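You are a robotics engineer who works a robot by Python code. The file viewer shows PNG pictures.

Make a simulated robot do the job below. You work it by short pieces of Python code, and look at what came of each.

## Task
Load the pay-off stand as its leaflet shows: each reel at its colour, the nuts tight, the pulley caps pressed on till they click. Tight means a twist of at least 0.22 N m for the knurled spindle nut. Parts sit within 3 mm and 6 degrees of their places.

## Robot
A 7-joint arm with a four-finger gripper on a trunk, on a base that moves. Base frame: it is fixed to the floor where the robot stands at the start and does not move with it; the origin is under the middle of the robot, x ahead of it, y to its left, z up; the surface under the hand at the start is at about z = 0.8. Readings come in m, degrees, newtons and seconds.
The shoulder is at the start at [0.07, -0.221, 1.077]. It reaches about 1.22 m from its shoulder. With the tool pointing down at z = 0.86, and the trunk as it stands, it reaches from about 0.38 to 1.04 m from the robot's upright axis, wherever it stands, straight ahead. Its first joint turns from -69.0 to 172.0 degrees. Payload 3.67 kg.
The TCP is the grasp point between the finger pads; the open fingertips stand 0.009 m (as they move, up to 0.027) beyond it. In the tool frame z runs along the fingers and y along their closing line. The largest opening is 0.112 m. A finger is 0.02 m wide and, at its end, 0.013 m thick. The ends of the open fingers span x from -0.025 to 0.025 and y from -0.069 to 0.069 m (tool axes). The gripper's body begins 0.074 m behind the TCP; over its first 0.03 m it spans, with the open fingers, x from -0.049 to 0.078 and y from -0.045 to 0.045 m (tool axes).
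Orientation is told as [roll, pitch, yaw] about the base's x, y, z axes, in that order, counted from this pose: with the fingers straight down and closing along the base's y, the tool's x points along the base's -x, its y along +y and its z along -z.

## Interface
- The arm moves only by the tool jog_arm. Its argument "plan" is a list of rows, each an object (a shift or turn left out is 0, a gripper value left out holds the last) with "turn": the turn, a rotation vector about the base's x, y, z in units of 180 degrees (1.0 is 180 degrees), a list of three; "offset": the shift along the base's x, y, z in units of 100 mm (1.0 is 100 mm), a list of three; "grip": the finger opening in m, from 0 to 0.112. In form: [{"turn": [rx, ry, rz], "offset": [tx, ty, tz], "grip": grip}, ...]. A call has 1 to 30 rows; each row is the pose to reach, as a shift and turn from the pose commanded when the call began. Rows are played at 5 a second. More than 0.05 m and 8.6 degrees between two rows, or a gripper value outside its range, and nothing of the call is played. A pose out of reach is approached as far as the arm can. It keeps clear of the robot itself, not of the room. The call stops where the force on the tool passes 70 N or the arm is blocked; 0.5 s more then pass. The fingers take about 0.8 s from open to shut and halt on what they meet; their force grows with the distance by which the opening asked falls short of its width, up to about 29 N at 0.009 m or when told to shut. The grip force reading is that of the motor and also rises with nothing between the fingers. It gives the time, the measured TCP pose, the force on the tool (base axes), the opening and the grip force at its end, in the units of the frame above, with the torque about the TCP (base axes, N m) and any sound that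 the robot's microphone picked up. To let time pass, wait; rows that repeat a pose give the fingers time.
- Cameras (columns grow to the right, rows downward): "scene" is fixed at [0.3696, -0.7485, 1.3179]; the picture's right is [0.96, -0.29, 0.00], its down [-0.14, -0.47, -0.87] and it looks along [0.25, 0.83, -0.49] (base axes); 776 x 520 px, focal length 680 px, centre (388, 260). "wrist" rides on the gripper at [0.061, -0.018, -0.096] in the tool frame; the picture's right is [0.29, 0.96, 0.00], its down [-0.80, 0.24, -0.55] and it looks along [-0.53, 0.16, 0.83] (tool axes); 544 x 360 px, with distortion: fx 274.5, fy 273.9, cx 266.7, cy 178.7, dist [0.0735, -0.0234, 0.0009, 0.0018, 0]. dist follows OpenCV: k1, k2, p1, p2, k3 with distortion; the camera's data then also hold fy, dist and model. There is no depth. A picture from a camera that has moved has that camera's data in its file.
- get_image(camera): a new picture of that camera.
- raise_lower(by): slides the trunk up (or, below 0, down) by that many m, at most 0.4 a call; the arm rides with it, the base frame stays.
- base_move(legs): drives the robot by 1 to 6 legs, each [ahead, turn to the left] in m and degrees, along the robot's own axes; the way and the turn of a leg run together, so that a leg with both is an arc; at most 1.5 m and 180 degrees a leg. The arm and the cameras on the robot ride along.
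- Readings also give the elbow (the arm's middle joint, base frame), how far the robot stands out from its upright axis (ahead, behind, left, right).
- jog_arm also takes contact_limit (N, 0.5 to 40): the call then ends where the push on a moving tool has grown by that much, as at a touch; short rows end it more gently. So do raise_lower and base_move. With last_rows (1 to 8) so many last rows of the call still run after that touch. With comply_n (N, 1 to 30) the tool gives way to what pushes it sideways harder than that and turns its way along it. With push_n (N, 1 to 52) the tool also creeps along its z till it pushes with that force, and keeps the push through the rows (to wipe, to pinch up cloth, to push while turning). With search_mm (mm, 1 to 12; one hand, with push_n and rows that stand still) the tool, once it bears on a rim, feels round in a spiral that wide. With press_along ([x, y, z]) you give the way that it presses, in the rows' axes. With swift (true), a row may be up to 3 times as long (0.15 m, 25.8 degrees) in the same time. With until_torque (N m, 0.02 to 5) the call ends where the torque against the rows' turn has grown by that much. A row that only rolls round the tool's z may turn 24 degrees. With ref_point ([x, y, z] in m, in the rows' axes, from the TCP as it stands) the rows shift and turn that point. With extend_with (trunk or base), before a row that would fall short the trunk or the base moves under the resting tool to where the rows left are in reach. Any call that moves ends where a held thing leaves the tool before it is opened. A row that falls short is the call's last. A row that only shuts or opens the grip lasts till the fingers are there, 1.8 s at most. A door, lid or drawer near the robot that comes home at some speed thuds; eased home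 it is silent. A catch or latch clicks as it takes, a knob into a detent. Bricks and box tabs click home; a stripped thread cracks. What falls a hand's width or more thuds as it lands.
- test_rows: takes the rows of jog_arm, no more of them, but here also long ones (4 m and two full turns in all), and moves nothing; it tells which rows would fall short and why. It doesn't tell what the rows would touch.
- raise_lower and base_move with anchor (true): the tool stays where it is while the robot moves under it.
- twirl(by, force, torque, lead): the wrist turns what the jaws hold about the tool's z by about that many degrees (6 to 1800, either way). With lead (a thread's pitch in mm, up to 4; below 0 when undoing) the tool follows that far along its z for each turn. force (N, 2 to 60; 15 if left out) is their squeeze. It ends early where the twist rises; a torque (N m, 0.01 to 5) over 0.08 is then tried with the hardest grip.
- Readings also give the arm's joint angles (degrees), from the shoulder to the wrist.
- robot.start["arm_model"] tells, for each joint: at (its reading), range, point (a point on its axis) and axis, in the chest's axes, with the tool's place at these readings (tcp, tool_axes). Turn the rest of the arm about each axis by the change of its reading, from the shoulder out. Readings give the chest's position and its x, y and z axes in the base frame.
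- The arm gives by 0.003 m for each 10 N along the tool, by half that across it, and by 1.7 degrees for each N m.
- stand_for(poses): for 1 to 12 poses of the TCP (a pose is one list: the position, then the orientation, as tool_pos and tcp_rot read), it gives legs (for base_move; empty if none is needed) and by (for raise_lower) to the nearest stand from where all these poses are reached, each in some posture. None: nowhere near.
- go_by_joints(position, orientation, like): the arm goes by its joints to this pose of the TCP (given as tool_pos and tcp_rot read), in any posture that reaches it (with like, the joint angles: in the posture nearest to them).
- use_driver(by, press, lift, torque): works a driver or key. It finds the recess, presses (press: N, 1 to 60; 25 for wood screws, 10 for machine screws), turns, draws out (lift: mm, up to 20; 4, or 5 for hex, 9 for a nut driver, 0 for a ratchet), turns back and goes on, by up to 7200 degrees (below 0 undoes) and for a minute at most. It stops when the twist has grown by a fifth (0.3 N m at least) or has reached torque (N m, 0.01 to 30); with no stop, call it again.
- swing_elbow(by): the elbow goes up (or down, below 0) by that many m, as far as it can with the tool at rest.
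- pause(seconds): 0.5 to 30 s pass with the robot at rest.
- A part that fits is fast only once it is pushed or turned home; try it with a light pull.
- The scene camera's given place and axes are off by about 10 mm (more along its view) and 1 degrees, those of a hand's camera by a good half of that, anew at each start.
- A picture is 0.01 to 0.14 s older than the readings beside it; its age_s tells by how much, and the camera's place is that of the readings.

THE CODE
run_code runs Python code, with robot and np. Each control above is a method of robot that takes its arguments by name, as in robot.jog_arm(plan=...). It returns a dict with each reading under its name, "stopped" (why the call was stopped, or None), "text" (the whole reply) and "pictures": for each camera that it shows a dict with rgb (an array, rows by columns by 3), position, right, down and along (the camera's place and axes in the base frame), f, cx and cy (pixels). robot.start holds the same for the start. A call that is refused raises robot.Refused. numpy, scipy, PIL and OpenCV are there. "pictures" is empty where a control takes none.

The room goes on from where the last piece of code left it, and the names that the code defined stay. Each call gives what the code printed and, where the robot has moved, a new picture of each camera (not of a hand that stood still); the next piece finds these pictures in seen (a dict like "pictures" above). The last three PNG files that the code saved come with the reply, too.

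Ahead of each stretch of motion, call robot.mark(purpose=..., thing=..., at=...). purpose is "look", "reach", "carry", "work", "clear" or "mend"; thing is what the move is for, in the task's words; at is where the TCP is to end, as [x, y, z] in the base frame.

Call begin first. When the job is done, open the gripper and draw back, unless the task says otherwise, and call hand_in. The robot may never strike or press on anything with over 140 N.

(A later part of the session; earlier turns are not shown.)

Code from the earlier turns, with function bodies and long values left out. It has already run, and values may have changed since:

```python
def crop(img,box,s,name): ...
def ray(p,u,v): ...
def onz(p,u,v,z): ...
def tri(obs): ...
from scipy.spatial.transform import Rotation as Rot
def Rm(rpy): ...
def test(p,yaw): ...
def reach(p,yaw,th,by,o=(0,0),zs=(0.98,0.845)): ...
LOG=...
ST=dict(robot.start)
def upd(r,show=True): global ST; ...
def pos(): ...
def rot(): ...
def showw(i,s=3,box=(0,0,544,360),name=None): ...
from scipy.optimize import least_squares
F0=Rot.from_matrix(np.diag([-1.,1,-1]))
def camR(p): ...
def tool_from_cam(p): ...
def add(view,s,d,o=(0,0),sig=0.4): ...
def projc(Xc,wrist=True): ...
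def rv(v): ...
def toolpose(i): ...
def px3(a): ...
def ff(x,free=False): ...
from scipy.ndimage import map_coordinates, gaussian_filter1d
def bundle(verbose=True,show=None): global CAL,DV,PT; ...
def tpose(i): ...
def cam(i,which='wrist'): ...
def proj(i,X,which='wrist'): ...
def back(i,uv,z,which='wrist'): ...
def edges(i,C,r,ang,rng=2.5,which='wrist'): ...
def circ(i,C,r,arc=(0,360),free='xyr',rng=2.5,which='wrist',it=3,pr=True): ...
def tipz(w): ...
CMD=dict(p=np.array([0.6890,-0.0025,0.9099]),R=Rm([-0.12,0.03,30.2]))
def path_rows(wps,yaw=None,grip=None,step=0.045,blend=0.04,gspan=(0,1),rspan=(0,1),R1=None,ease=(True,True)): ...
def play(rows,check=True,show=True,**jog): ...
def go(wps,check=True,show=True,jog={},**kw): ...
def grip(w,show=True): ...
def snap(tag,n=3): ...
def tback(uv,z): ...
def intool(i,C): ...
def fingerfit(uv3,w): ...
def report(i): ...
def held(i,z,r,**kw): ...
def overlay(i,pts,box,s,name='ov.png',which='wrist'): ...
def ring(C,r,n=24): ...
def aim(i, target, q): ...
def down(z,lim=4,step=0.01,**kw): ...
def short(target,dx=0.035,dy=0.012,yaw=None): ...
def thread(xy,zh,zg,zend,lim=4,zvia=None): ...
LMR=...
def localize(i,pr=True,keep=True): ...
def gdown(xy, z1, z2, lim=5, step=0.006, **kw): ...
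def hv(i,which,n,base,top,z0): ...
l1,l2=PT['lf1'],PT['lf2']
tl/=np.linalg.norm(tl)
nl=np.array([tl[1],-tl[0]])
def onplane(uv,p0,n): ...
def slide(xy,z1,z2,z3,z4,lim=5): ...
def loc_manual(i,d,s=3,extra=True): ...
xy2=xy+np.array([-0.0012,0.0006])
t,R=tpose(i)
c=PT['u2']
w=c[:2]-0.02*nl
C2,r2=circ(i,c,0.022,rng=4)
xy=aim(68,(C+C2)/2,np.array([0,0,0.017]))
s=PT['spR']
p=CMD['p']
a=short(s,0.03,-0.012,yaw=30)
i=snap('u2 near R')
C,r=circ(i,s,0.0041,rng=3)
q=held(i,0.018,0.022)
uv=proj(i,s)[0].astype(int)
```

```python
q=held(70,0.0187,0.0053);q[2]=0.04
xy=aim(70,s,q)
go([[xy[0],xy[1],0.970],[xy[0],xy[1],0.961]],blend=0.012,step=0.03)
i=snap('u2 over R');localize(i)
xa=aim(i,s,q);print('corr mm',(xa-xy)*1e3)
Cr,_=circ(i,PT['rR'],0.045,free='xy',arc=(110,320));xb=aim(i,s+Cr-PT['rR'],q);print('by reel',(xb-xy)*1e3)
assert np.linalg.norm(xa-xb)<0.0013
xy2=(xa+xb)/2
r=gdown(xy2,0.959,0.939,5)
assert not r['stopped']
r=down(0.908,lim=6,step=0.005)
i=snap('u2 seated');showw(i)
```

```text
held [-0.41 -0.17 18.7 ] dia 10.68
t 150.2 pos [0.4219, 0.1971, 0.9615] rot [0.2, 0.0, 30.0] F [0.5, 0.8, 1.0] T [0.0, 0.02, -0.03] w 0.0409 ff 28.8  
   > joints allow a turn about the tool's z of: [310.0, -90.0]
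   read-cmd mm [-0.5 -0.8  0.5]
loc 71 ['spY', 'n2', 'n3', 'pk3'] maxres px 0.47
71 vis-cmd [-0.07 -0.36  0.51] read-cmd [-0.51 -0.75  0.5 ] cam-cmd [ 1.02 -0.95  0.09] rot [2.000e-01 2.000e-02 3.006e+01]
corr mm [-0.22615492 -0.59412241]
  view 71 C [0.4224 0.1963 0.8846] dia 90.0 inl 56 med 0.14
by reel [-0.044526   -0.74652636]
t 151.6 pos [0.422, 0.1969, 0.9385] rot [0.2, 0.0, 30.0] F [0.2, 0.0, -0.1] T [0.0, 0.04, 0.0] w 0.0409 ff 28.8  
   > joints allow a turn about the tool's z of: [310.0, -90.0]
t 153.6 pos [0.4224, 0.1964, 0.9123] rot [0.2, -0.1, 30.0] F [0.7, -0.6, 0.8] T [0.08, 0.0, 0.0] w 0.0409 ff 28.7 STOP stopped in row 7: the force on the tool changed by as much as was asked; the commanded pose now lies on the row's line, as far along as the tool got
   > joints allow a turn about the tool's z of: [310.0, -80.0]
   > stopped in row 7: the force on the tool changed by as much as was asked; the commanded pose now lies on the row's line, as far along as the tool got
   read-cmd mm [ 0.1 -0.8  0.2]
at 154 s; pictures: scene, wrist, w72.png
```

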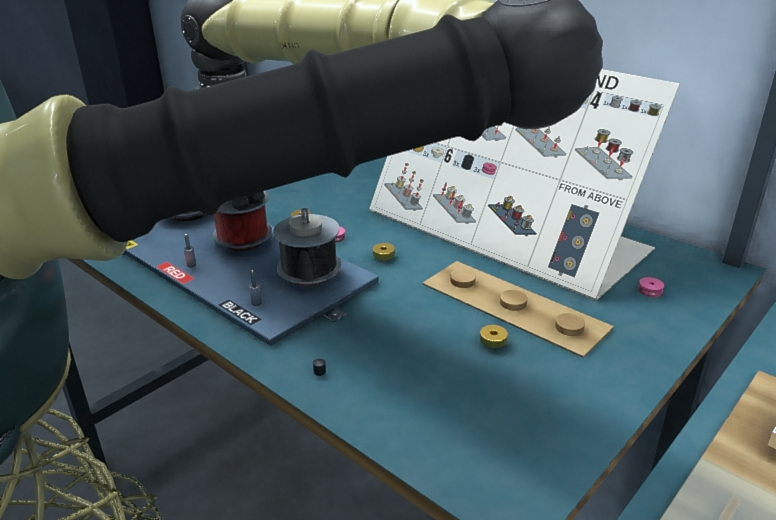

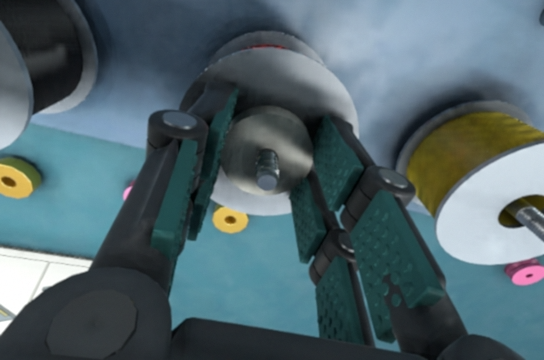

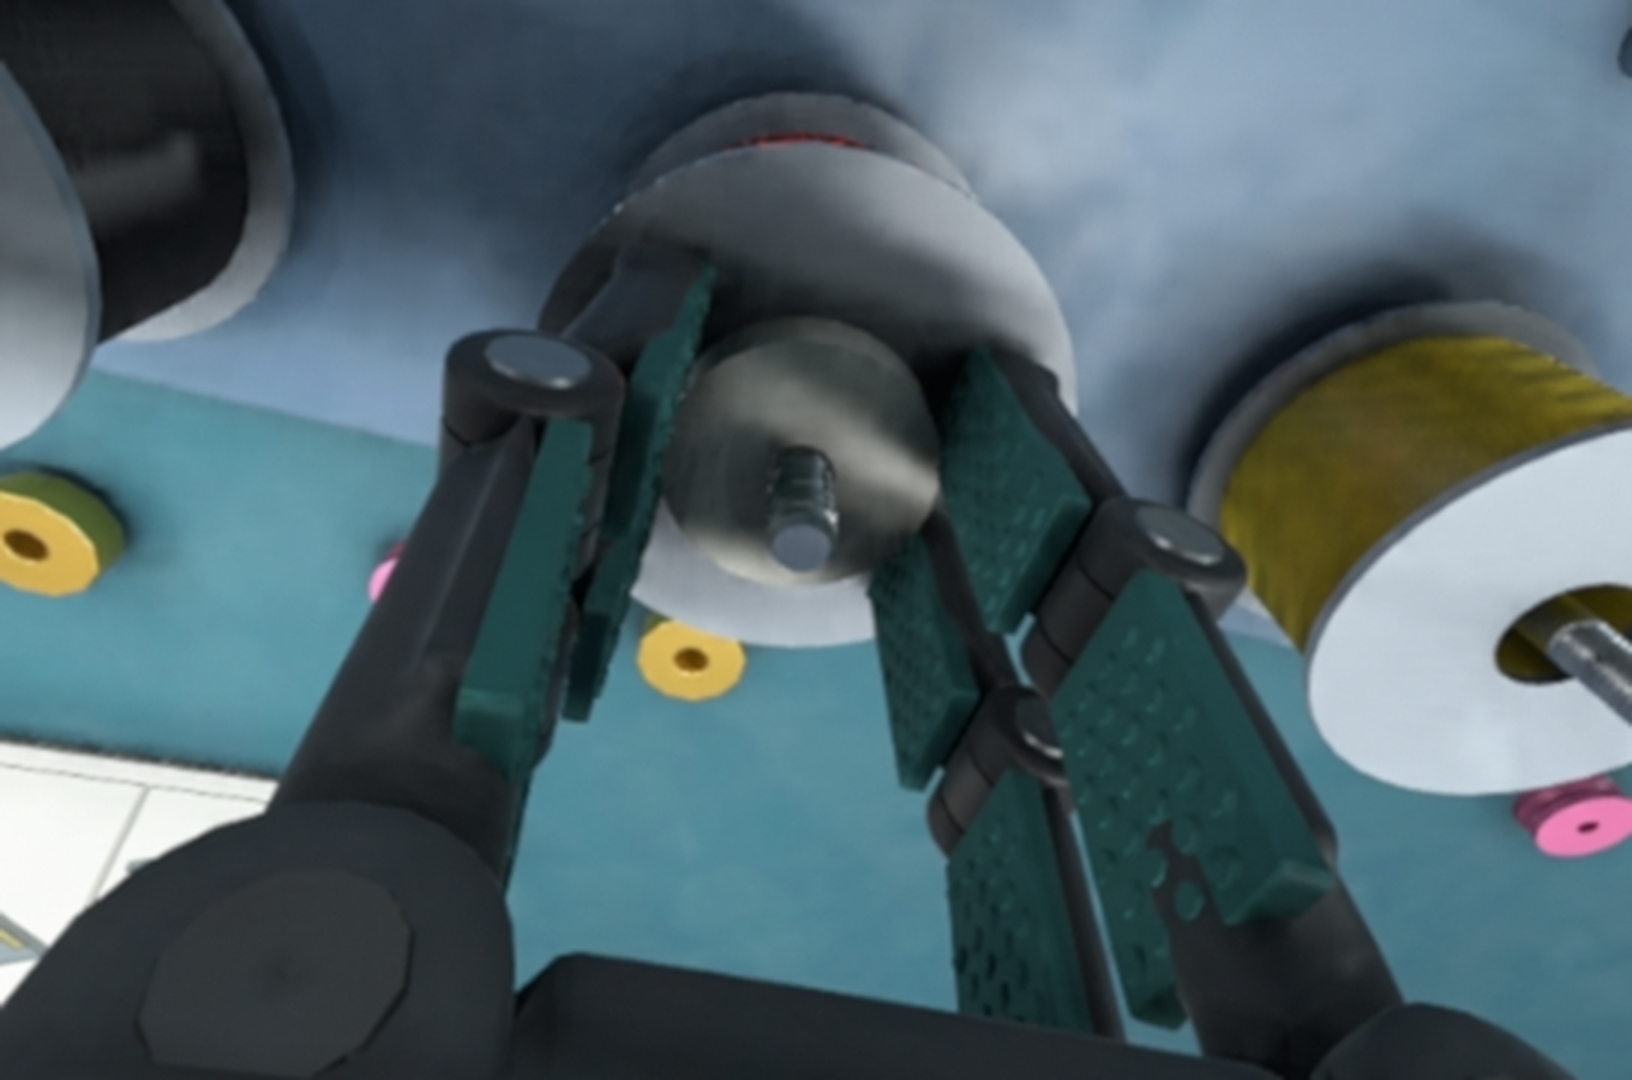

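```python
LT1=np.array([*(l1[:2]+0.147*nl),1.066]);LT2=np.array([*(l2[:2]+0.147*nl),1.066])
uu,vv=np.meshgrid(np.linspace(0,1,85),np.linspace(0,1,61))
LEAF=(l1*(1-uu[...,None])+l2*uu[...,None])*(1-vv[...,None])+(LT1*(1-uu[...,None])+LT2*uu[...,None])*vv[...,None];LEAF=LEAF.reshape(-1,3)
def shoulder(head=None):
    if head is None: head=ST['robot x, y, heading'][2]
    return Rm([0,0,head]).apply([0.0698,-0.2216,0])+[0,0,ST['chest position'][2]]
def elbow(W,S,up=0.04):
    d=W-S;L=np.linalg.norm(d);e=d/L;a,b=0.519,0.483;x=(a*a-b*b+L*L)/(2*L);h=np.sqrt(max(a*a-x*x,1e-6))
    sd=np.cross(e,[0,0,1]);sd/=np.linalg.norm(sd);u=np.cross(sd,e);sn=min(up/h,1)
    return S+x*e+h*(sd*np.sqrt(1-sn*sn)+u*sn)
def boxd(P,lo,hi): return np.linalg.norm(np.maximum(0,np.maximum(np.array(lo)-P,P-np.array(hi))),axis=1).min()
def clear(p,R,w=0.06,head=None,up=0.04):
    Rt=(R*F0).as_matrix();W=p+Rt@[0,0,-0.2215];E=elbow(W,shoulder(head),up)
    d=E-W;L=np.linalg.norm(d);t=np.clip((LEAF-W)@d/L,0,L);dist=np.linalg.norm(LEAF-W-np.outer(t,d/L),axis=1)-np.interp(t,[0,0.08,0.2,0.3,0.42,0.48],[0.043,0.048,0.052,0.06,0.062,0.078])
    Q=(LEAF-p)@Rt;hw=w/2+0.02
    boxes=[([-0.049,-0.045,-0.15],[0.049,0.045,-0.074]),([0.03,-0.04,-0.125],[0.085,0.005,-0.074]),([-0.03,-max(hw,0.04),-0.074],[0.03,max(hw,0.04),0.0]),([-0.025,-w/2-0.014,0],[0.025,w/2+0.014,0.027]),([-0.04,-0.04,-0.22],[0.04,0.04,-0.15])]
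    g=min(boxd(Q,*b) for b in boxes)
    cs=np.array([[x,y,z] for lo,hi in boxes for x in (lo[0],hi[0]) for y in (lo[1],hi[1]) for z in (lo[2],hi[2])])@Rt.T+p
    wall=0.245-max(((cs-l1)[:,:2]@nl).max(),(W-l1)[:2]@nl+0.043)
    return dict(arm=round(dist.min(),3),grip=round(g,3),wall=round(wall,3),low=round(cs[:,2].min(),4),E=E.round(2).tolist())
print(clear(np.array([0.631,0.495,0.8855]),Rm([0,0,35])),'true elbow 0.633 0.017 1.126')
c=PT['u3']
for yaw in (30,10,-10,-30,-59):
    for lean in (0,12,16,20):
        R=Rm([0,-lean,yaw]);p=c-[0,0,0.005]-(R*F0).apply([0,0,0.022]);print(yaw,lean,clear(p,R))
```

```text
{'arm': np.float64(0.095), 'grip': np.float64(0.154), 'wall': np.float64(0.082), 'low': np.float64(0.8585), 'E': [0.63, 0.01, 1.13]} true elbow 0.633 0.017 1.126
30 0 {'arm': np.float64(-0.034), 'grip': np.float64(0.017), 'wall': np.float64(0.012), 'low': np.float64(0.8109), 'E': [0.66, -0.06, 1.11]}
30 12 {'arm': np.float64(-0.006), 'grip': np.float64(0.013), 'wall': np.float64(0.033), 'low': np.float64(0.8058), 'E': [0.66, -0.1, 1.1]}
30 16 {'arm': np.float64(0.004), 'grip': np.float64(0.013), 'wall': np.float64(0.035), 'low': np.float64(0.8042), 'E': [0.66, -0.11, 1.1]}
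30 20 {'arm': np.float64(0.013), 'grip': np.float64(0.013), 'wall': np.float64(0.035), 'low': np.float64(0.8027), 'E': [0.67, -0.12, 1.1]}
10 0 {'arm': np.float64(-0.034), 'grip': np.float64(0.027), 'wall': np.float64(-0.0), 'low': np.float64(0.8109), 'E': [0.66, -0.06, 1.11]}
10 12 {'arm': np.float64(0.001), 'grip': np.float64(0.026), 'wall': np.float64(0.019), 'low': np.float64(0.8058), 'E': [0.66, -0.08, 1.1]}
10 16 {'arm': np.float64(0.012), 'grip': np.float64(0.029), 'wall': np.float64(0.022), 'low': np.float64(0.8042), 'E': [0.66, -0.09, 1.1]}
10 20 {'arm': np.float64(0.022), 'grip': np.float64(0.032), 'wall': np.float64(0.022), 'low': np.float64(0.8027), 'E': [0.66, -0.09, 1.1]}
-10 0 {'arm': np.float64(-0.034), 'grip': np.float64(0.028), 'wall': np.float64(-0.005), 'low': np.float64(0.8109), 'E': [0.66, -0.06, 1.11]}
-10 12 {'arm': np.float64(0.003), 'grip': np.float64(0.033), 'wall': np.float64(0.01), 'low': np.float64(0.8058), 'E': [0.66, -0.06, 1.1]}
-10 16 {'arm': np.float64(0.014), 'grip': np.float64(0.041), 'wall': np.float64(0.011), 'low': np.float64(0.8042), 'E': [0.66, -0.06, 1.1]}
-10 20 {'arm': np.float64(0.024), 'grip': np.float64(0.045), 'wall': np.float64(0.013), 'low': np.float64(0.8027), 'E': [0.66, -0.06, 1.1]}
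-30 0 {'arm': np.float64(-0.034), 'grip': np.float64(0.021), 'wall': np.float64(-0.002), 'low': np.float64(0.8109), 'E': [0.66, -0.06, 1.11]}
-30 12 {'arm': np.float64(0.002), 'grip': np.float64(0.044), 'wall': np.float64(0.006), 'low': np.float64(0.8058), 'E': [0.65, -0.05, 1.1]}
-30 16 {'arm': np.float64(0.012), 'grip': np.float64(0.047), 'wall': np.float64(0.007), 'low': np.float64(0.8042), 'E': [0.65, -0.04, 1.1]}
-30 20 {'arm': np.float64(0.021), 'grip': np.float64(0.053), 'wall': np.float64(0.008), 'low': np.float64(0.8027), 'E': [0.65, -0.03, 1.1]}
-59 0 {'arm': np.float64(-0.034), 'grip': np.float64(0.016), 'wall': np.float64(0.011), 'low': np.float64(0.8109), 'E': [0.66, -0.06, 1.11]}
-59 12 {'arm': np.float64(-0.007), 'grip': np.float64(0.052), 'wall': np.float64(0.011), 'low': np.float64(0.8058), 'E': [0.65, -0.02, 1.1]}
-59 16 {'arm': np.float64(0.002), 'grip': np.float64(0.063), 'wall': np.float64(0.011), 'low': np.float64(0.8042), 'E': [0.64, -0.01, 1.1]}
-59 20 {'arm': np.float64(0.009), 'grip': np.float64(0.072), 'wall': np.float64(0.011), 'low': np.float64(0.8027), 'E': [0.64, 0.0, 1.1]}
at 154 s; pictures: none, as the robot has not moved
```

```python
for yaw,lean in ((15,0),(15,8),(15,12),(12,15),(8,18)):
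    R=Rm([0,-lean,yaw]);p=c-[0,0,0.005]-(R*F0).apply([0,0,0.022])
    print(yaw,lean,[float(clear(p,R,up=u)['arm']) for u in (0.04,0.1,0.15,0.2,0.25)],{k:float(v) for k,v in clear(p,R).items() if k in('grip','wall','low')})
print([(L['tag'],L['joints'][:3]) for L in LOG[50:73:3]])
```

```text
15 0 [-0.034, -0.029, -0.023, -0.015, -0.003] {'grip': 0.025, 'wall': 0.002, 'low': 0.8109}
15 8 [-0.011, -0.007, -0.003, 0.002, 0.009] {'grip': 0.025, 'wall': 0.015, 'low': 0.8075}
15 12 [-0.0, 0.004, 0.008, 0.012, 0.018] {'grip': 0.025, 'wall': 0.022, 'low': 0.8058}
12 15 [0.009, 0.013, 0.017, 0.021, 0.027] {'grip': 0.026, 'wall': 0.023, 'low': 0.8046}
8 18 [0.018, 0.022, 0.026, 0.031, 0.037] {'grip': 0.032, 'wall': 0.021, 'low': 0.8034}
[('rr rel', [99.4, 31.0, 85.7]), ('rb over B', [105.0, 51.3, 92.8]), ('rb rel', [98.4, 51.8, 86.4]), ('ry over Y', [105.6, 12.6, 93.2]), ('u1 above', [96.9, 7.4, 84.2]), ('u1 over B', [104.5, 51.7, 89.8]), ('u2 above', [93.9, -14.8, 83.6]), ('u2 over R', [105.2, 31.3, 90.1])]
at 154 s; pictures: none, as the robot has not moved
```

```python
def check_rows(rows,w=0.06):
    out=[]
    for r_ in rows:
        p=CMD['p']+np.array(r_['offset'])/10;R=Rot.from_rotvec(np.array(r_['turn'])*180,degrees=True)*CMD['R'];k=clear(p,R,w);out.append([k['arm'],k['grip'],k['wall']])
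    m=np.min(out,0);print('min clearance arm, grip, wall',m);return m
CMD['p'][2]+=0.0008
robot.mark(purpose='clear',thing='upper cone',at=[*map(float,CMD['p'][:2]),0.96])
grip(0.06)
i=snap('u2 rel');t,R=tpose(i);C,r=circ(i,t+R@[0,0,0.018],0.022,free='xyz');print(intool(i,C)*1e3)
c=PT['u3'];p=CMD['p'];RU=Rm([0,-20,5]);zt=(RU*F0).apply([0,0,1])
pg=c-[0,0,0.005]-zt*0.022
robot.mark(purpose='reach',thing='upper cone',at=[*map(float,pg)])
rows=path_rows([[p[0],p[1],0.975],[0.56,0.39,0.96],pg-zt*0.075+[*(0.01*tl),0],pg-zt*0.033],R1=RU,rspan=(0.12,0.7),blend=0.035)
m=check_rows(rows);assert m.min()>0.018
play(rows)
i=snap('u3 above');showw(i)
C,r=circ(i,c,0.0053,rng=4);C2,r2=circ(i,c,0.022,rng=4);report(i);print(intool(i,C-[0,0,0.005])*1e3,intool(i,C2-[0,0,0.005])*1e3,ST['elbow'],clear(CMD['p'],CMD['R']))
```

```text
t 154.4 pos [0.4212, 0.1957, 0.9139] rot [0.2, 0.0, 30.0] F [0.2, -0.4, -0.5] T [0.02, 0.01, 0.0] w 0.06 ff 0.1  
   > mean force: [0.1, -0.07, 0.79]
   > joints allow a turn about the tool's z of: [310.0, -80.0]
   read-cmd mm [-1.1 -1.5  1. ]
  view 73 C [0.4222 0.1966 0.8951] dia 44.0 inl 56 med 0.15
[-0.68798986 -0.25566035 18.87792199]
min clearance arm, grip, wall [0.045 0.031 0.03 ]
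t 157.7 pos [0.7513, 0.4014, 0.8677] rot [0.2, -20.0, 4.7] F [-0.4, -1.0, 0.1] T [-0.01, 0.0, 0.02] w 0.06 ff 0.1  
   > joints allow a turn about the tool's z of: [280.0, -80.0]
   read-cmd mm [-0.8 -0.8  0.1]
  view 74 C [0.771  0.4033 0.8209] dia 10.68 inl 72 med 0.05
  view 74 C [0.771  0.4033 0.8209] dia 44.02 inl 56 med 0.13
74 vis-cmd [-1.23 -0.8   0.51] read-cmd [-0.75 -0.83  0.09] cam-cmd [-1.7  -0.78  0.93] rot [  0.07 -19.92   4.81]
[-1.21890211  0.07901563 55.95853366] [-1.24633835  0.097112   55.96850059] [0.6571, -0.0765, 1.154] {'arm': np.float64(0.045), 'grip': np.float64(0.031), 'wall': np.float64(0.03), 'low': np.float64(0.8337), 'E': [0.66, -0.09, 1.11]}
at 158 s; pictures: scene, wrist, w74.png
```

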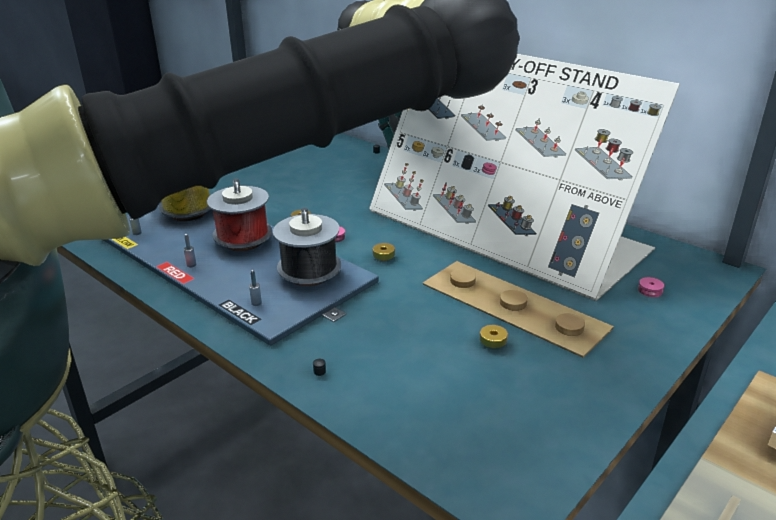

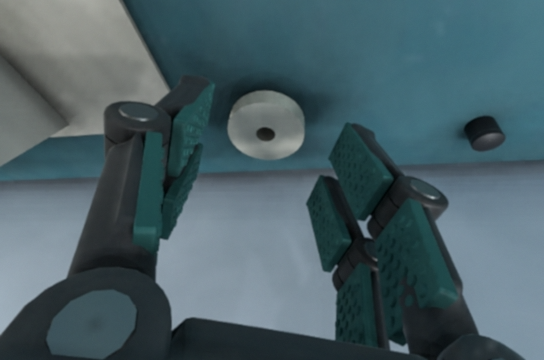

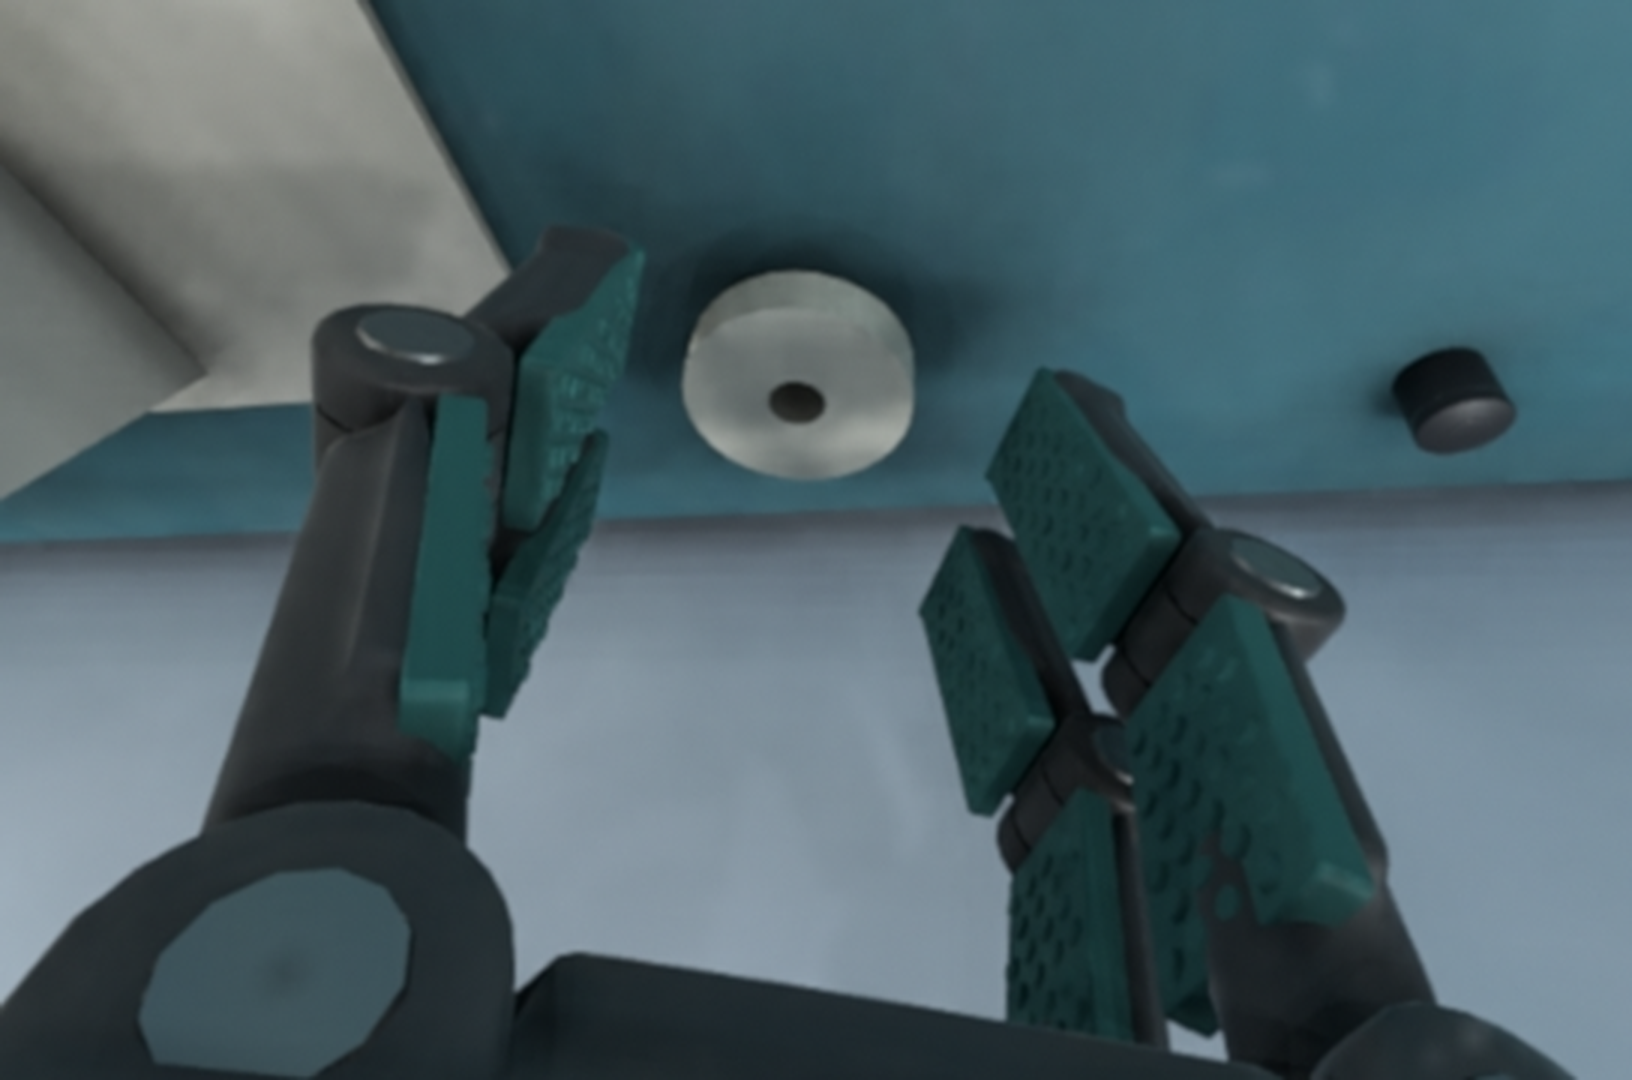

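```python
add(74,3,dict(u3=(797,402),cap3=(1467,425)))
t,R=tpose(74);tgt=(C+C2)/2-[0,0,0.0048]-R@[0,0,0.022]-(t-CMD['p'])
r=go([tgt],step=0.01,ease=(False,False),jog=dict(contact_limit=4));assert not r['stopped']
i0=snap('u3 pre')
grip(0.03);LMR.pop('u3')
i=snap('u3 held');showw(i)
def circ3(i,C,n,rs,rng=2.0,it=3):
    # pose of coaxial circles (radius, offset along the axis, arc) in the world
    C=np.array(C,float);n=np.array(n,float);img=LOG[i]['wrist']['rgb'].astype(float)
    def pts(x,r,h,ang):
        nn=n+np.array([x[3],x[4],0]);nn/=np.linalg.norm(nn);e1=np.array([1.,0,0])-nn*nn[0];e1/=np.linalg.norm(e1);e2=np.cross(nn,e1)
        return C+x[:3]+h*nn+r*(np.outer(np.cos(ang),e1)+np.outer(np.sin(ang),e2)),nn
    x=np.zeros(5)
    for k in range(it):
        ob=[]
        for r,h,arc in rs:
            ang=np.radians(np.arange(arc[0],arc[1],4.));uv=proj(i,pts(x,r,h,ang)[0]);tg=proj(i,pts(x,r,h,ang+.01)[0])-uv
            nr=np.c_[tg[:,1],-tg[:,0]];nr/=np.linalg.norm(nr,axis=1)[:,None];rg=rng if k==0 else 1.3
            ss=np.arange(-rg-1.5,rg+1.51,0.1);Pp=uv[:,None]+nr[:,None]*ss[None,:,None]
            pr=np.stack([map_coordinates(img[...,c],[Pp[...,1],Pp[...,0]],order=3,mode='nearest') for c in range(3)],-1)
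            g=np.linalg.norm(gaussian_filter1d(pr,4,axis=1,order=1),axis=2)*10;g[:,np.abs(ss)>rg]=0
            kk=g.argmax(1);ok=(np.abs(ss[kk])<rg-0.15)&(g.max(1)>3);ob.append((r,h,ang[ok],(uv+nr*ss[kk][:,None])[ok],nr[ok]))
        f=lambda x:np.concatenate([((proj(i,pts(x,r,h,a)[0])-E)*nr).sum(1) for r,h,a,E,nr in ob])
        s_=least_squares(f,x,loss='cauchy',f_scale=0.25,x_scale=[1e-3]*3+[0.02]*2);x=s_.x
    nn=pts(x,0,0,np.zeros(1))[1];print('circ3 C',(C+x[:3]).round(4),'tilt deg',np.degrees(nn[:2]).round(2),'inl',int((np.abs(s_.fun)<0.4).sum()),'of',len(s_.fun));return C+x[:3],nn
RS=[(0.022,0,(0,360)),(0.00535,0,(0,360)),(0.022,-0.01,(125,270))]
for k in (i0,i):
    Cc,nn=circ3(k,C,[0,0,1],RS);print(intool(k,Cc)*1e3,tpose(k)[1].T@nn)
```

```text
t 159.4 pos [0.7641, 0.4021, 0.8377] rot [0.2, -20.0, 4.7] F [1.2, -0.2, 0.6] T [-0.03, -0.01, -0.02] w 0.06 ff 0.1  
   > joints allow a turn about the tool's z of: [290.0, -80.0]
   read-cmd mm [-0.6 -1.3  1.4]
t 160.0 pos [0.764, 0.4013, 0.8363] rot [0.2, -20.0, 4.7] F [-0.4, 0.2, -1.0] T [0.0, 0.04, 0.0] w 0.0419 ff 28.8  
   > mean force: [0.12, -0.06, 0.04]
   > joints allow a turn about the tool's z of: [290.0, -80.0]
   read-cmd mm [-0.7 -2.1  0. ]
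circ3 C [0.7708 0.4034 0.8223] tilt deg [ 0.28 -0.02] inl 205 of 210
[-0.46794667 -0.02488404 16.84989346] [-0.34604223  0.00186187 -0.93821709]
circ3 C [0.7706 0.4021 0.822 ] tilt deg [-0.63  3.93] inl 195 of 208
[-1.08687664 -0.20954926 15.97064424] [-0.33590711  0.07090719 -0.93922233]
at 160 s; pictures: scene, wrist, w76.png
```

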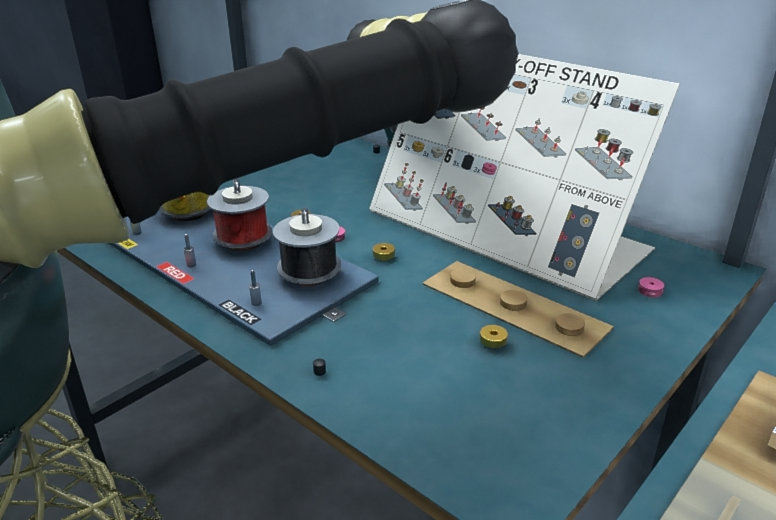

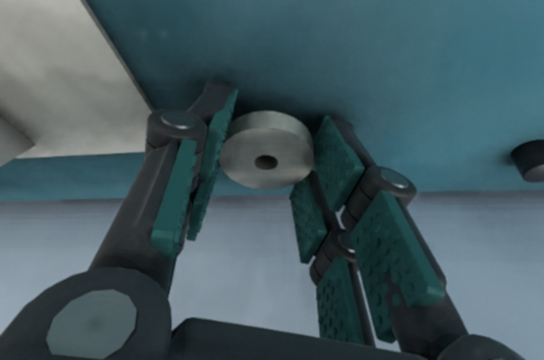

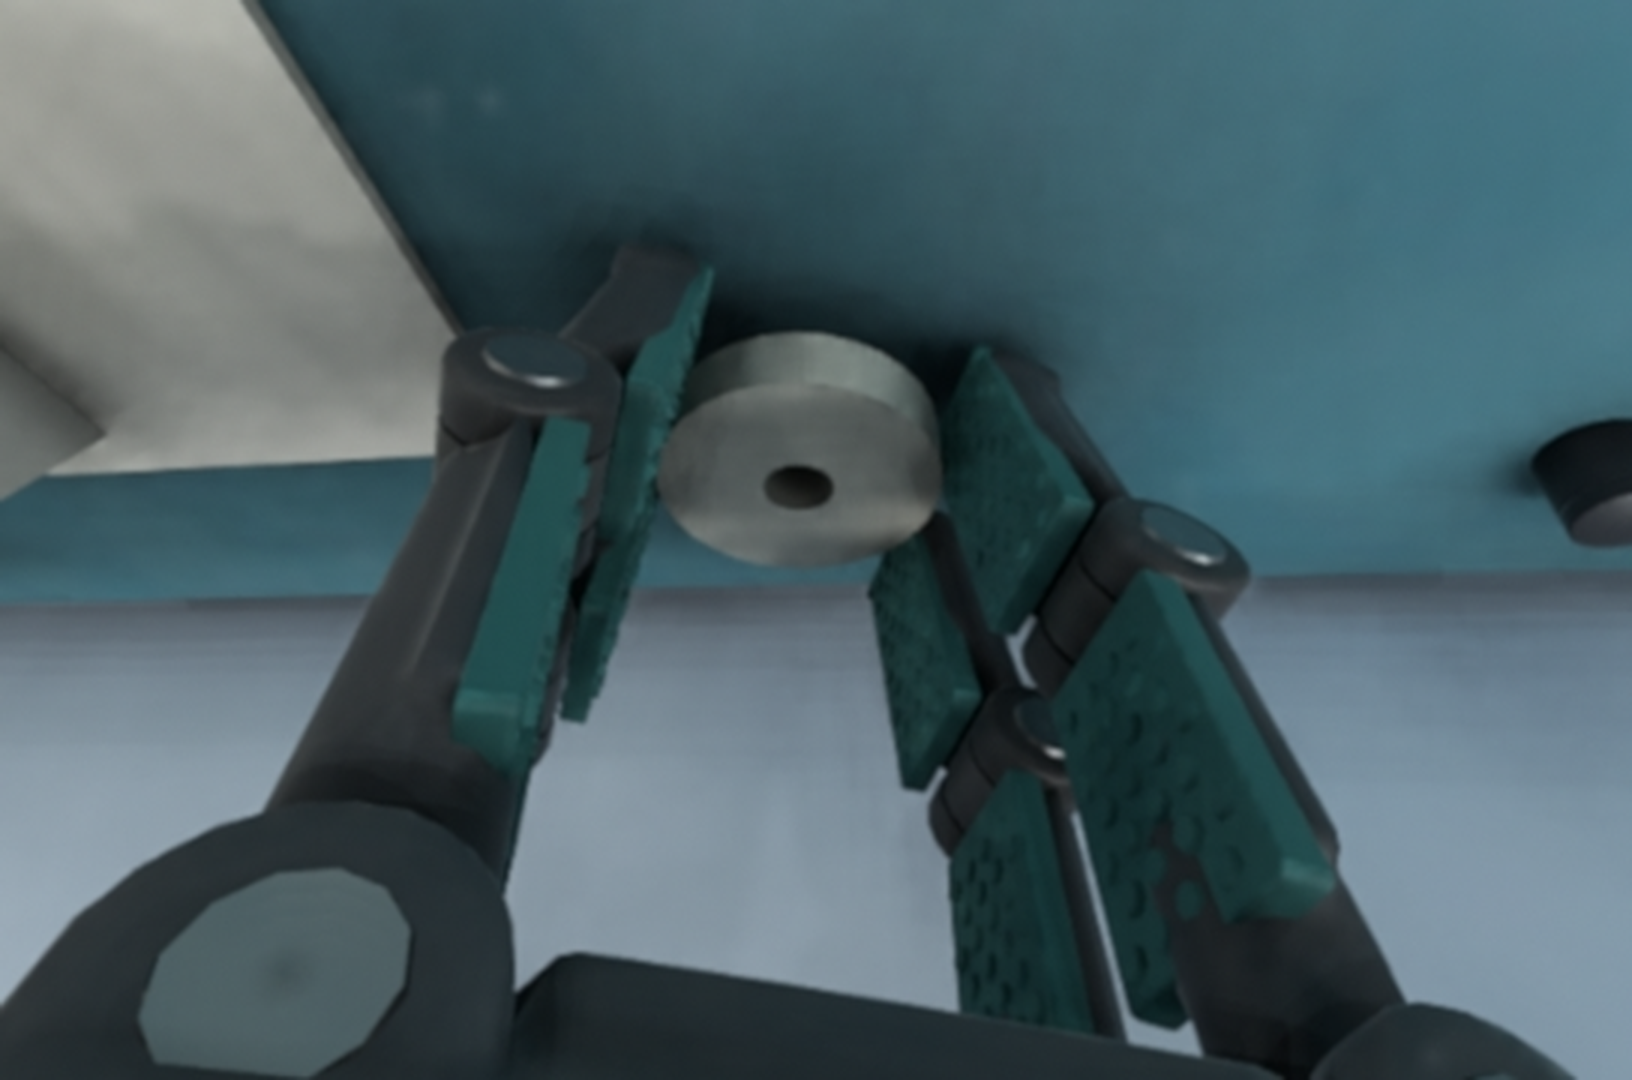

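```python
def level_R(nt,yaw):
    # hand orientation that makes the tool-frame axis nt upright, near the given yaw and lean
    R=Rm([0,-20,yaw]);nw=(R*F0).apply(nt);ax=np.cross(nw,[0,0,1]);return Rot.from_rotvec(ax/np.linalg.norm(ax)*np.arcsin(np.linalg.norm(ax)))*R
nt=tpose(76)[1].T@nn;qt=intool(76,Cc)
R1=level_R(nt,20);print(R1.as_euler('xyz',degrees=True))
s=PT['spY'];p=CMD['p']
off=(R1*F0).apply(qt)
a=s[:2]-off[:2]+0.034*np.array([np.cos(np.radians(25)),np.sin(np.radians(25))])
robot.mark(purpose='carry',thing='upper cone',at=[float(s[0]-off[0]),float(s[1]-off[1]),0.92])
rows=path_rows([p-zt*0.06+[0,0.004,0.004],[0.56,0.39,0.965],[a[0],a[1],0.972]],R1=R1,rspan=(0.3,0.9),blend=0.04)
m=check_rows(rows);assert m.min()>0.012
play(rows)
i=snap('u3 near Y');localize(i);showw(i)
t,R=tpose(i);Cc,nn=circ3(i,t+R@qt,R@nt,RS);nt=R.T@nn;qt=intool(i,Cc);print(qt*1e3,nt)
uv=proj(i,s)[0].astype(int)
overlay(i,np.vstack([ring(s,0.0041),ring([*s[:2],0.8846],0.0125)]),(uv[0]-45,max(0,uv[1]-50),uv[0]+45,max(0,uv[1]-50)+80),12)
```

```text
[  4.31739146 -19.62770815  18.5359327 ]
min clearance arm, grip, wall [0.033 0.032 0.023]
t 162.9 pos [0.37, 0.3361, 0.9723] rot [4.3, -19.8, 18.4] F [-0.8, 0.2, 0.3] T [0.01, -0.01, -0.04] w 0.0419 ff 28.9  
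   > joints allow a turn about the tool's z of: [230.0, -110.0]
   read-cmd mm [-0.3 -0.9  0.3]
loc 77 ['n3', 'pk2', 'pk3'] maxres px 0.21
77 vis-cmd [-0.57 -0.29  0.22] read-cmd [-0.3  -0.89  0.3 ] cam-cmd [ 0.18  0.66 -0.05] rot [  4.26 -19.73  18.46]
circ3 C [0.376  0.3401 0.957 ] tilt deg [-0.88 -0.21] inl 181 of 213
[-1.49733747 -0.05743029 16.75287639] [-0.32263094  0.07162845 -0.9438107 ]
at 163 s; pictures: scene, wrist, w77.png, ov.png
```

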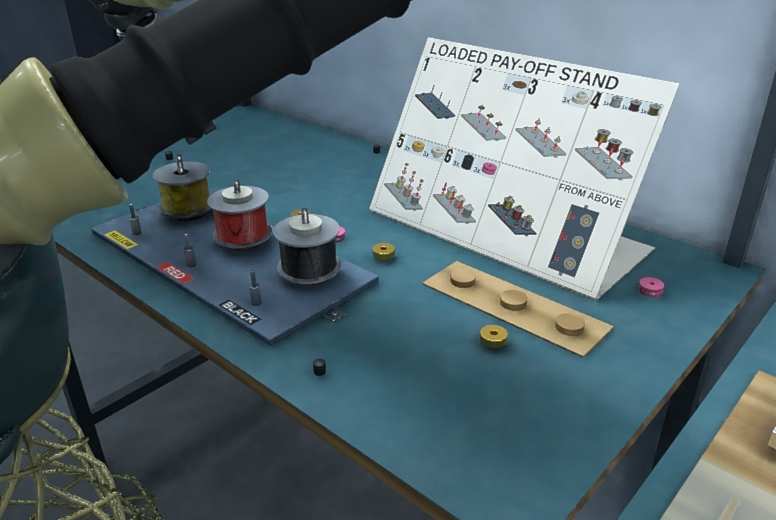

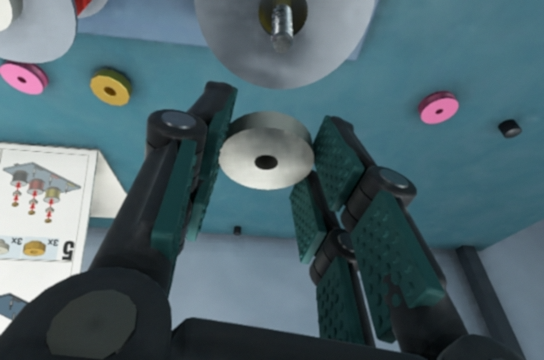

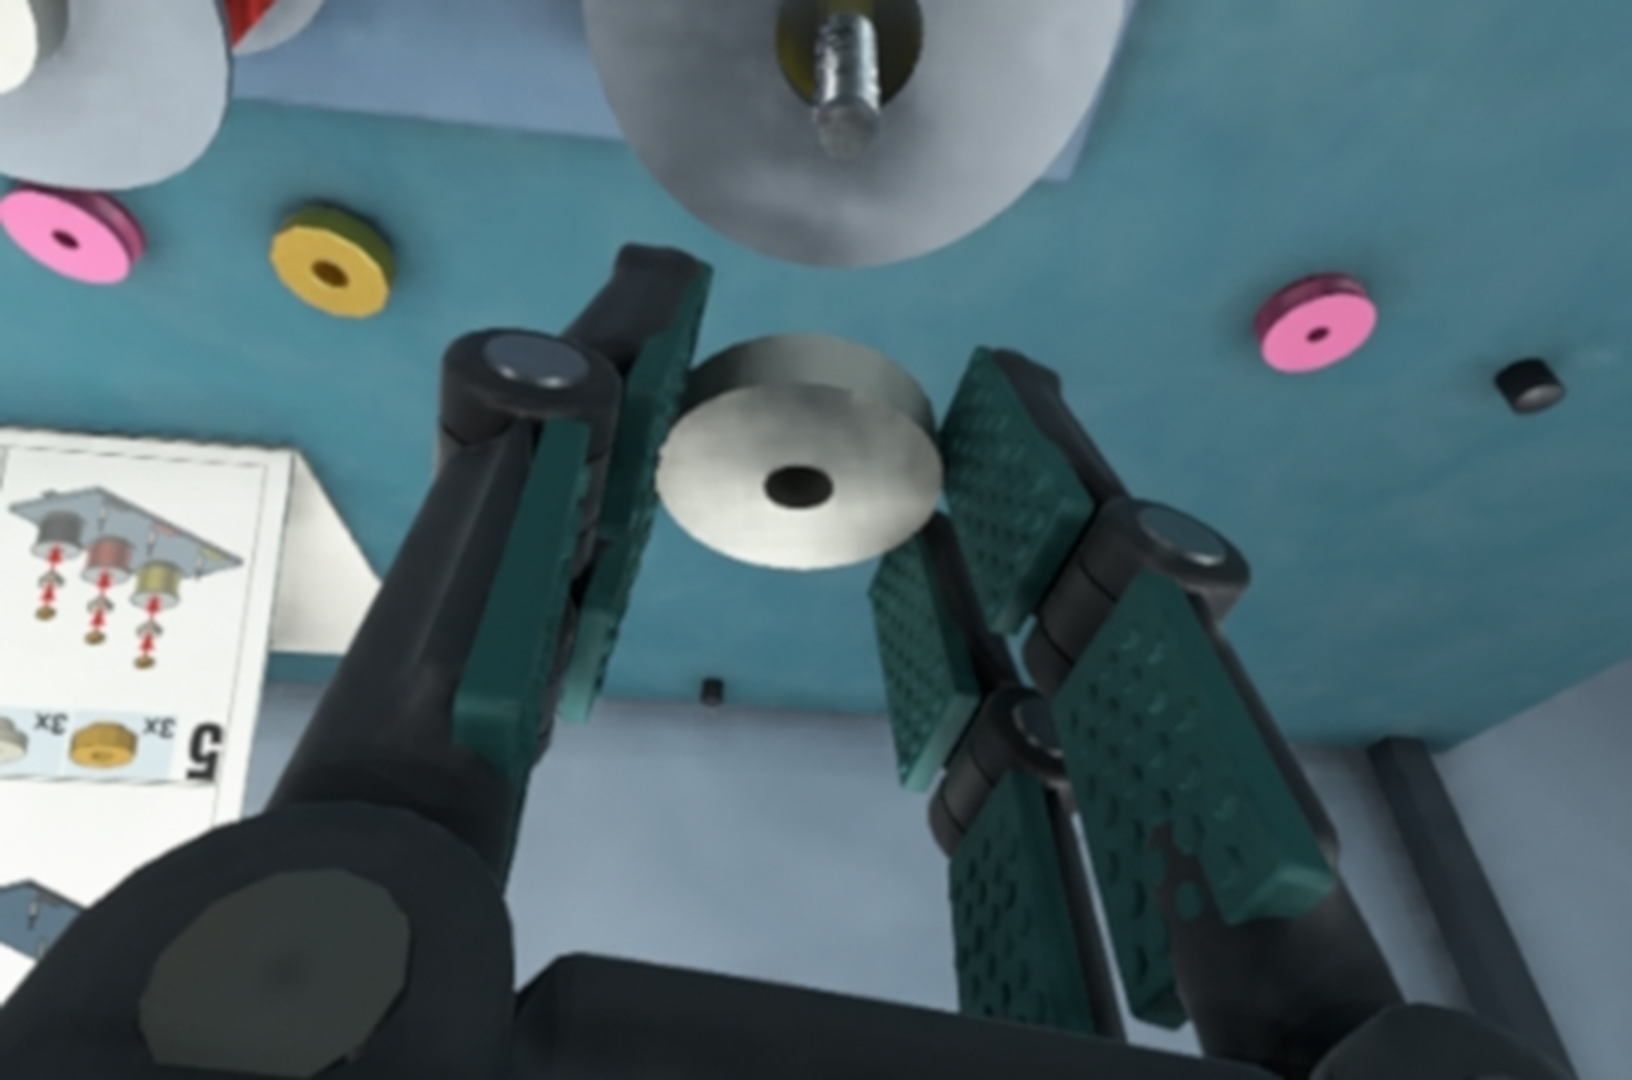

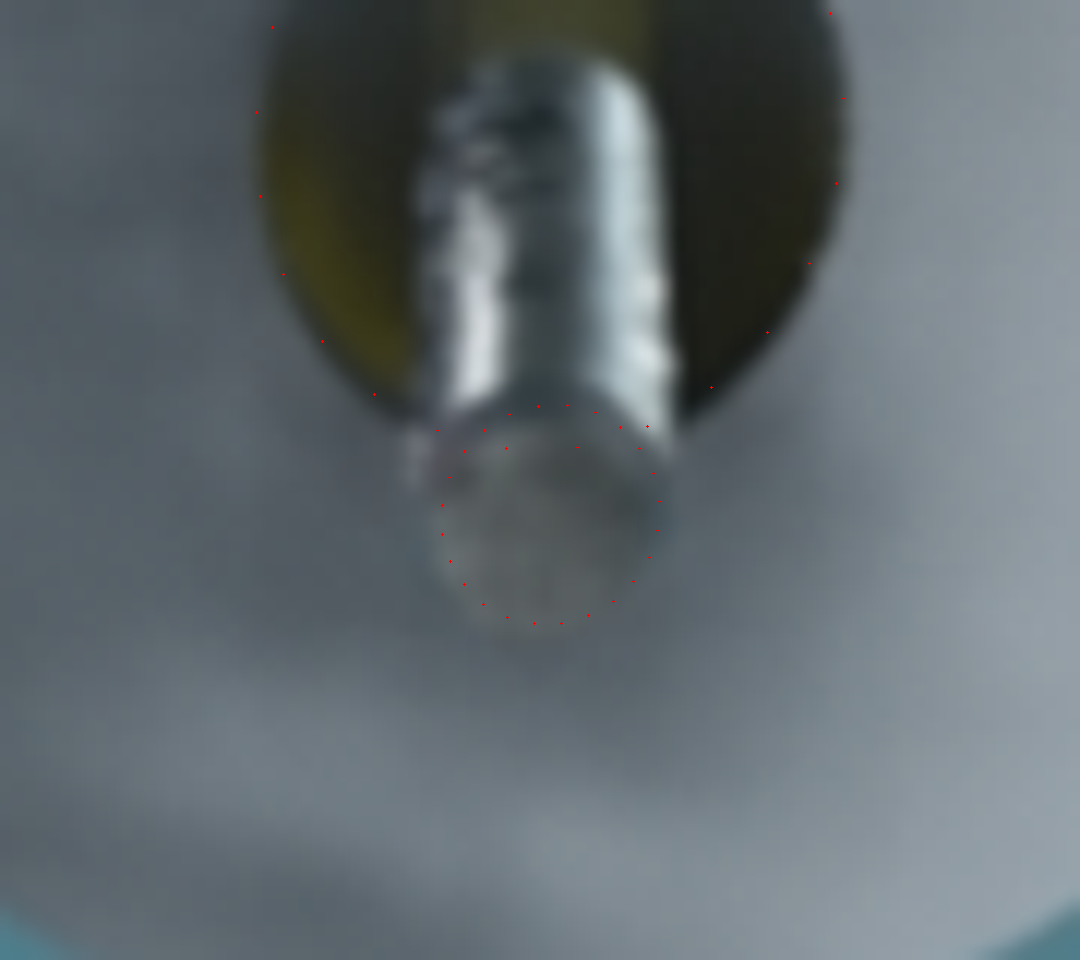

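```python
qt=np.array([-0.0013,-0.00013,0.0164]);nt=np.array([-0.329,0.071,-0.9415]);nt/=np.linalg.norm(nt)
qh=qt-0.022*nt
PT['rY'],_=circ(77,[*s[:2],0.8846],0.045,rng=4)
sY=s+np.array([0.0004,0.0001,0])
xy=aim(77,sY,qh)
go([[xy[0],xy[1],0.968],[xy[0],xy[1],0.957]],blend=0.012,step=0.03)
i=snap('u3 over Y');localize(i);showw(i)
xa=aim(i,sY,qh);print('corr mm',(xa-xy)*1e3)
Cr,_=circ(i,PT['rY'],0.045,free='xy');xb=aim(i,sY+Cr-PT['rY'],qh);print('by reel',(xb-xy)*1e3)
t,R=tpose(i);print('hub end',t+R@qh)
overlay(i,np.vstack([ring(s,0.0041),ring([*s[:2],0.8846],0.0125),ring([*s[:2],0.9],0.005)]),(220,40,320,140),11)
```

```text
view 77 C [0.3454 0.3261 0.8846] dia 90.2 inl 37 med 0.12
t 164.1 pos [0.3389, 0.3228, 0.957] rot [4.3, -19.8, 18.4] F [-0.3, -0.3, -0.8] T [0.0, -0.04, 0.03] w 0.0419 ff 28.7  
   > joints allow a turn about the tool's z of: [230.0, -110.0]
   read-cmd mm [-1.  0.  0.]
loc 78 ['pk3'] maxres px 0.12
78 vis-cmd [-1.38 -0.75  0.77] read-cmd [-1.04  0.03  0.  ] cam-cmd [-0.41 -1.46  2.03] rot [  4.23 -19.79  18.41]
corr mm [0.76650592 0.46974725]
  view 78 C [0.3453 0.3261 0.8846] dia 90.0 inl 38 med 0.14
by reel [0.70635358 0.4766061 ]
hub end [0.3448554  0.32522035 0.92081205]
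at 164 s; pictures: scene, wrist, w78.png, ov.png
```

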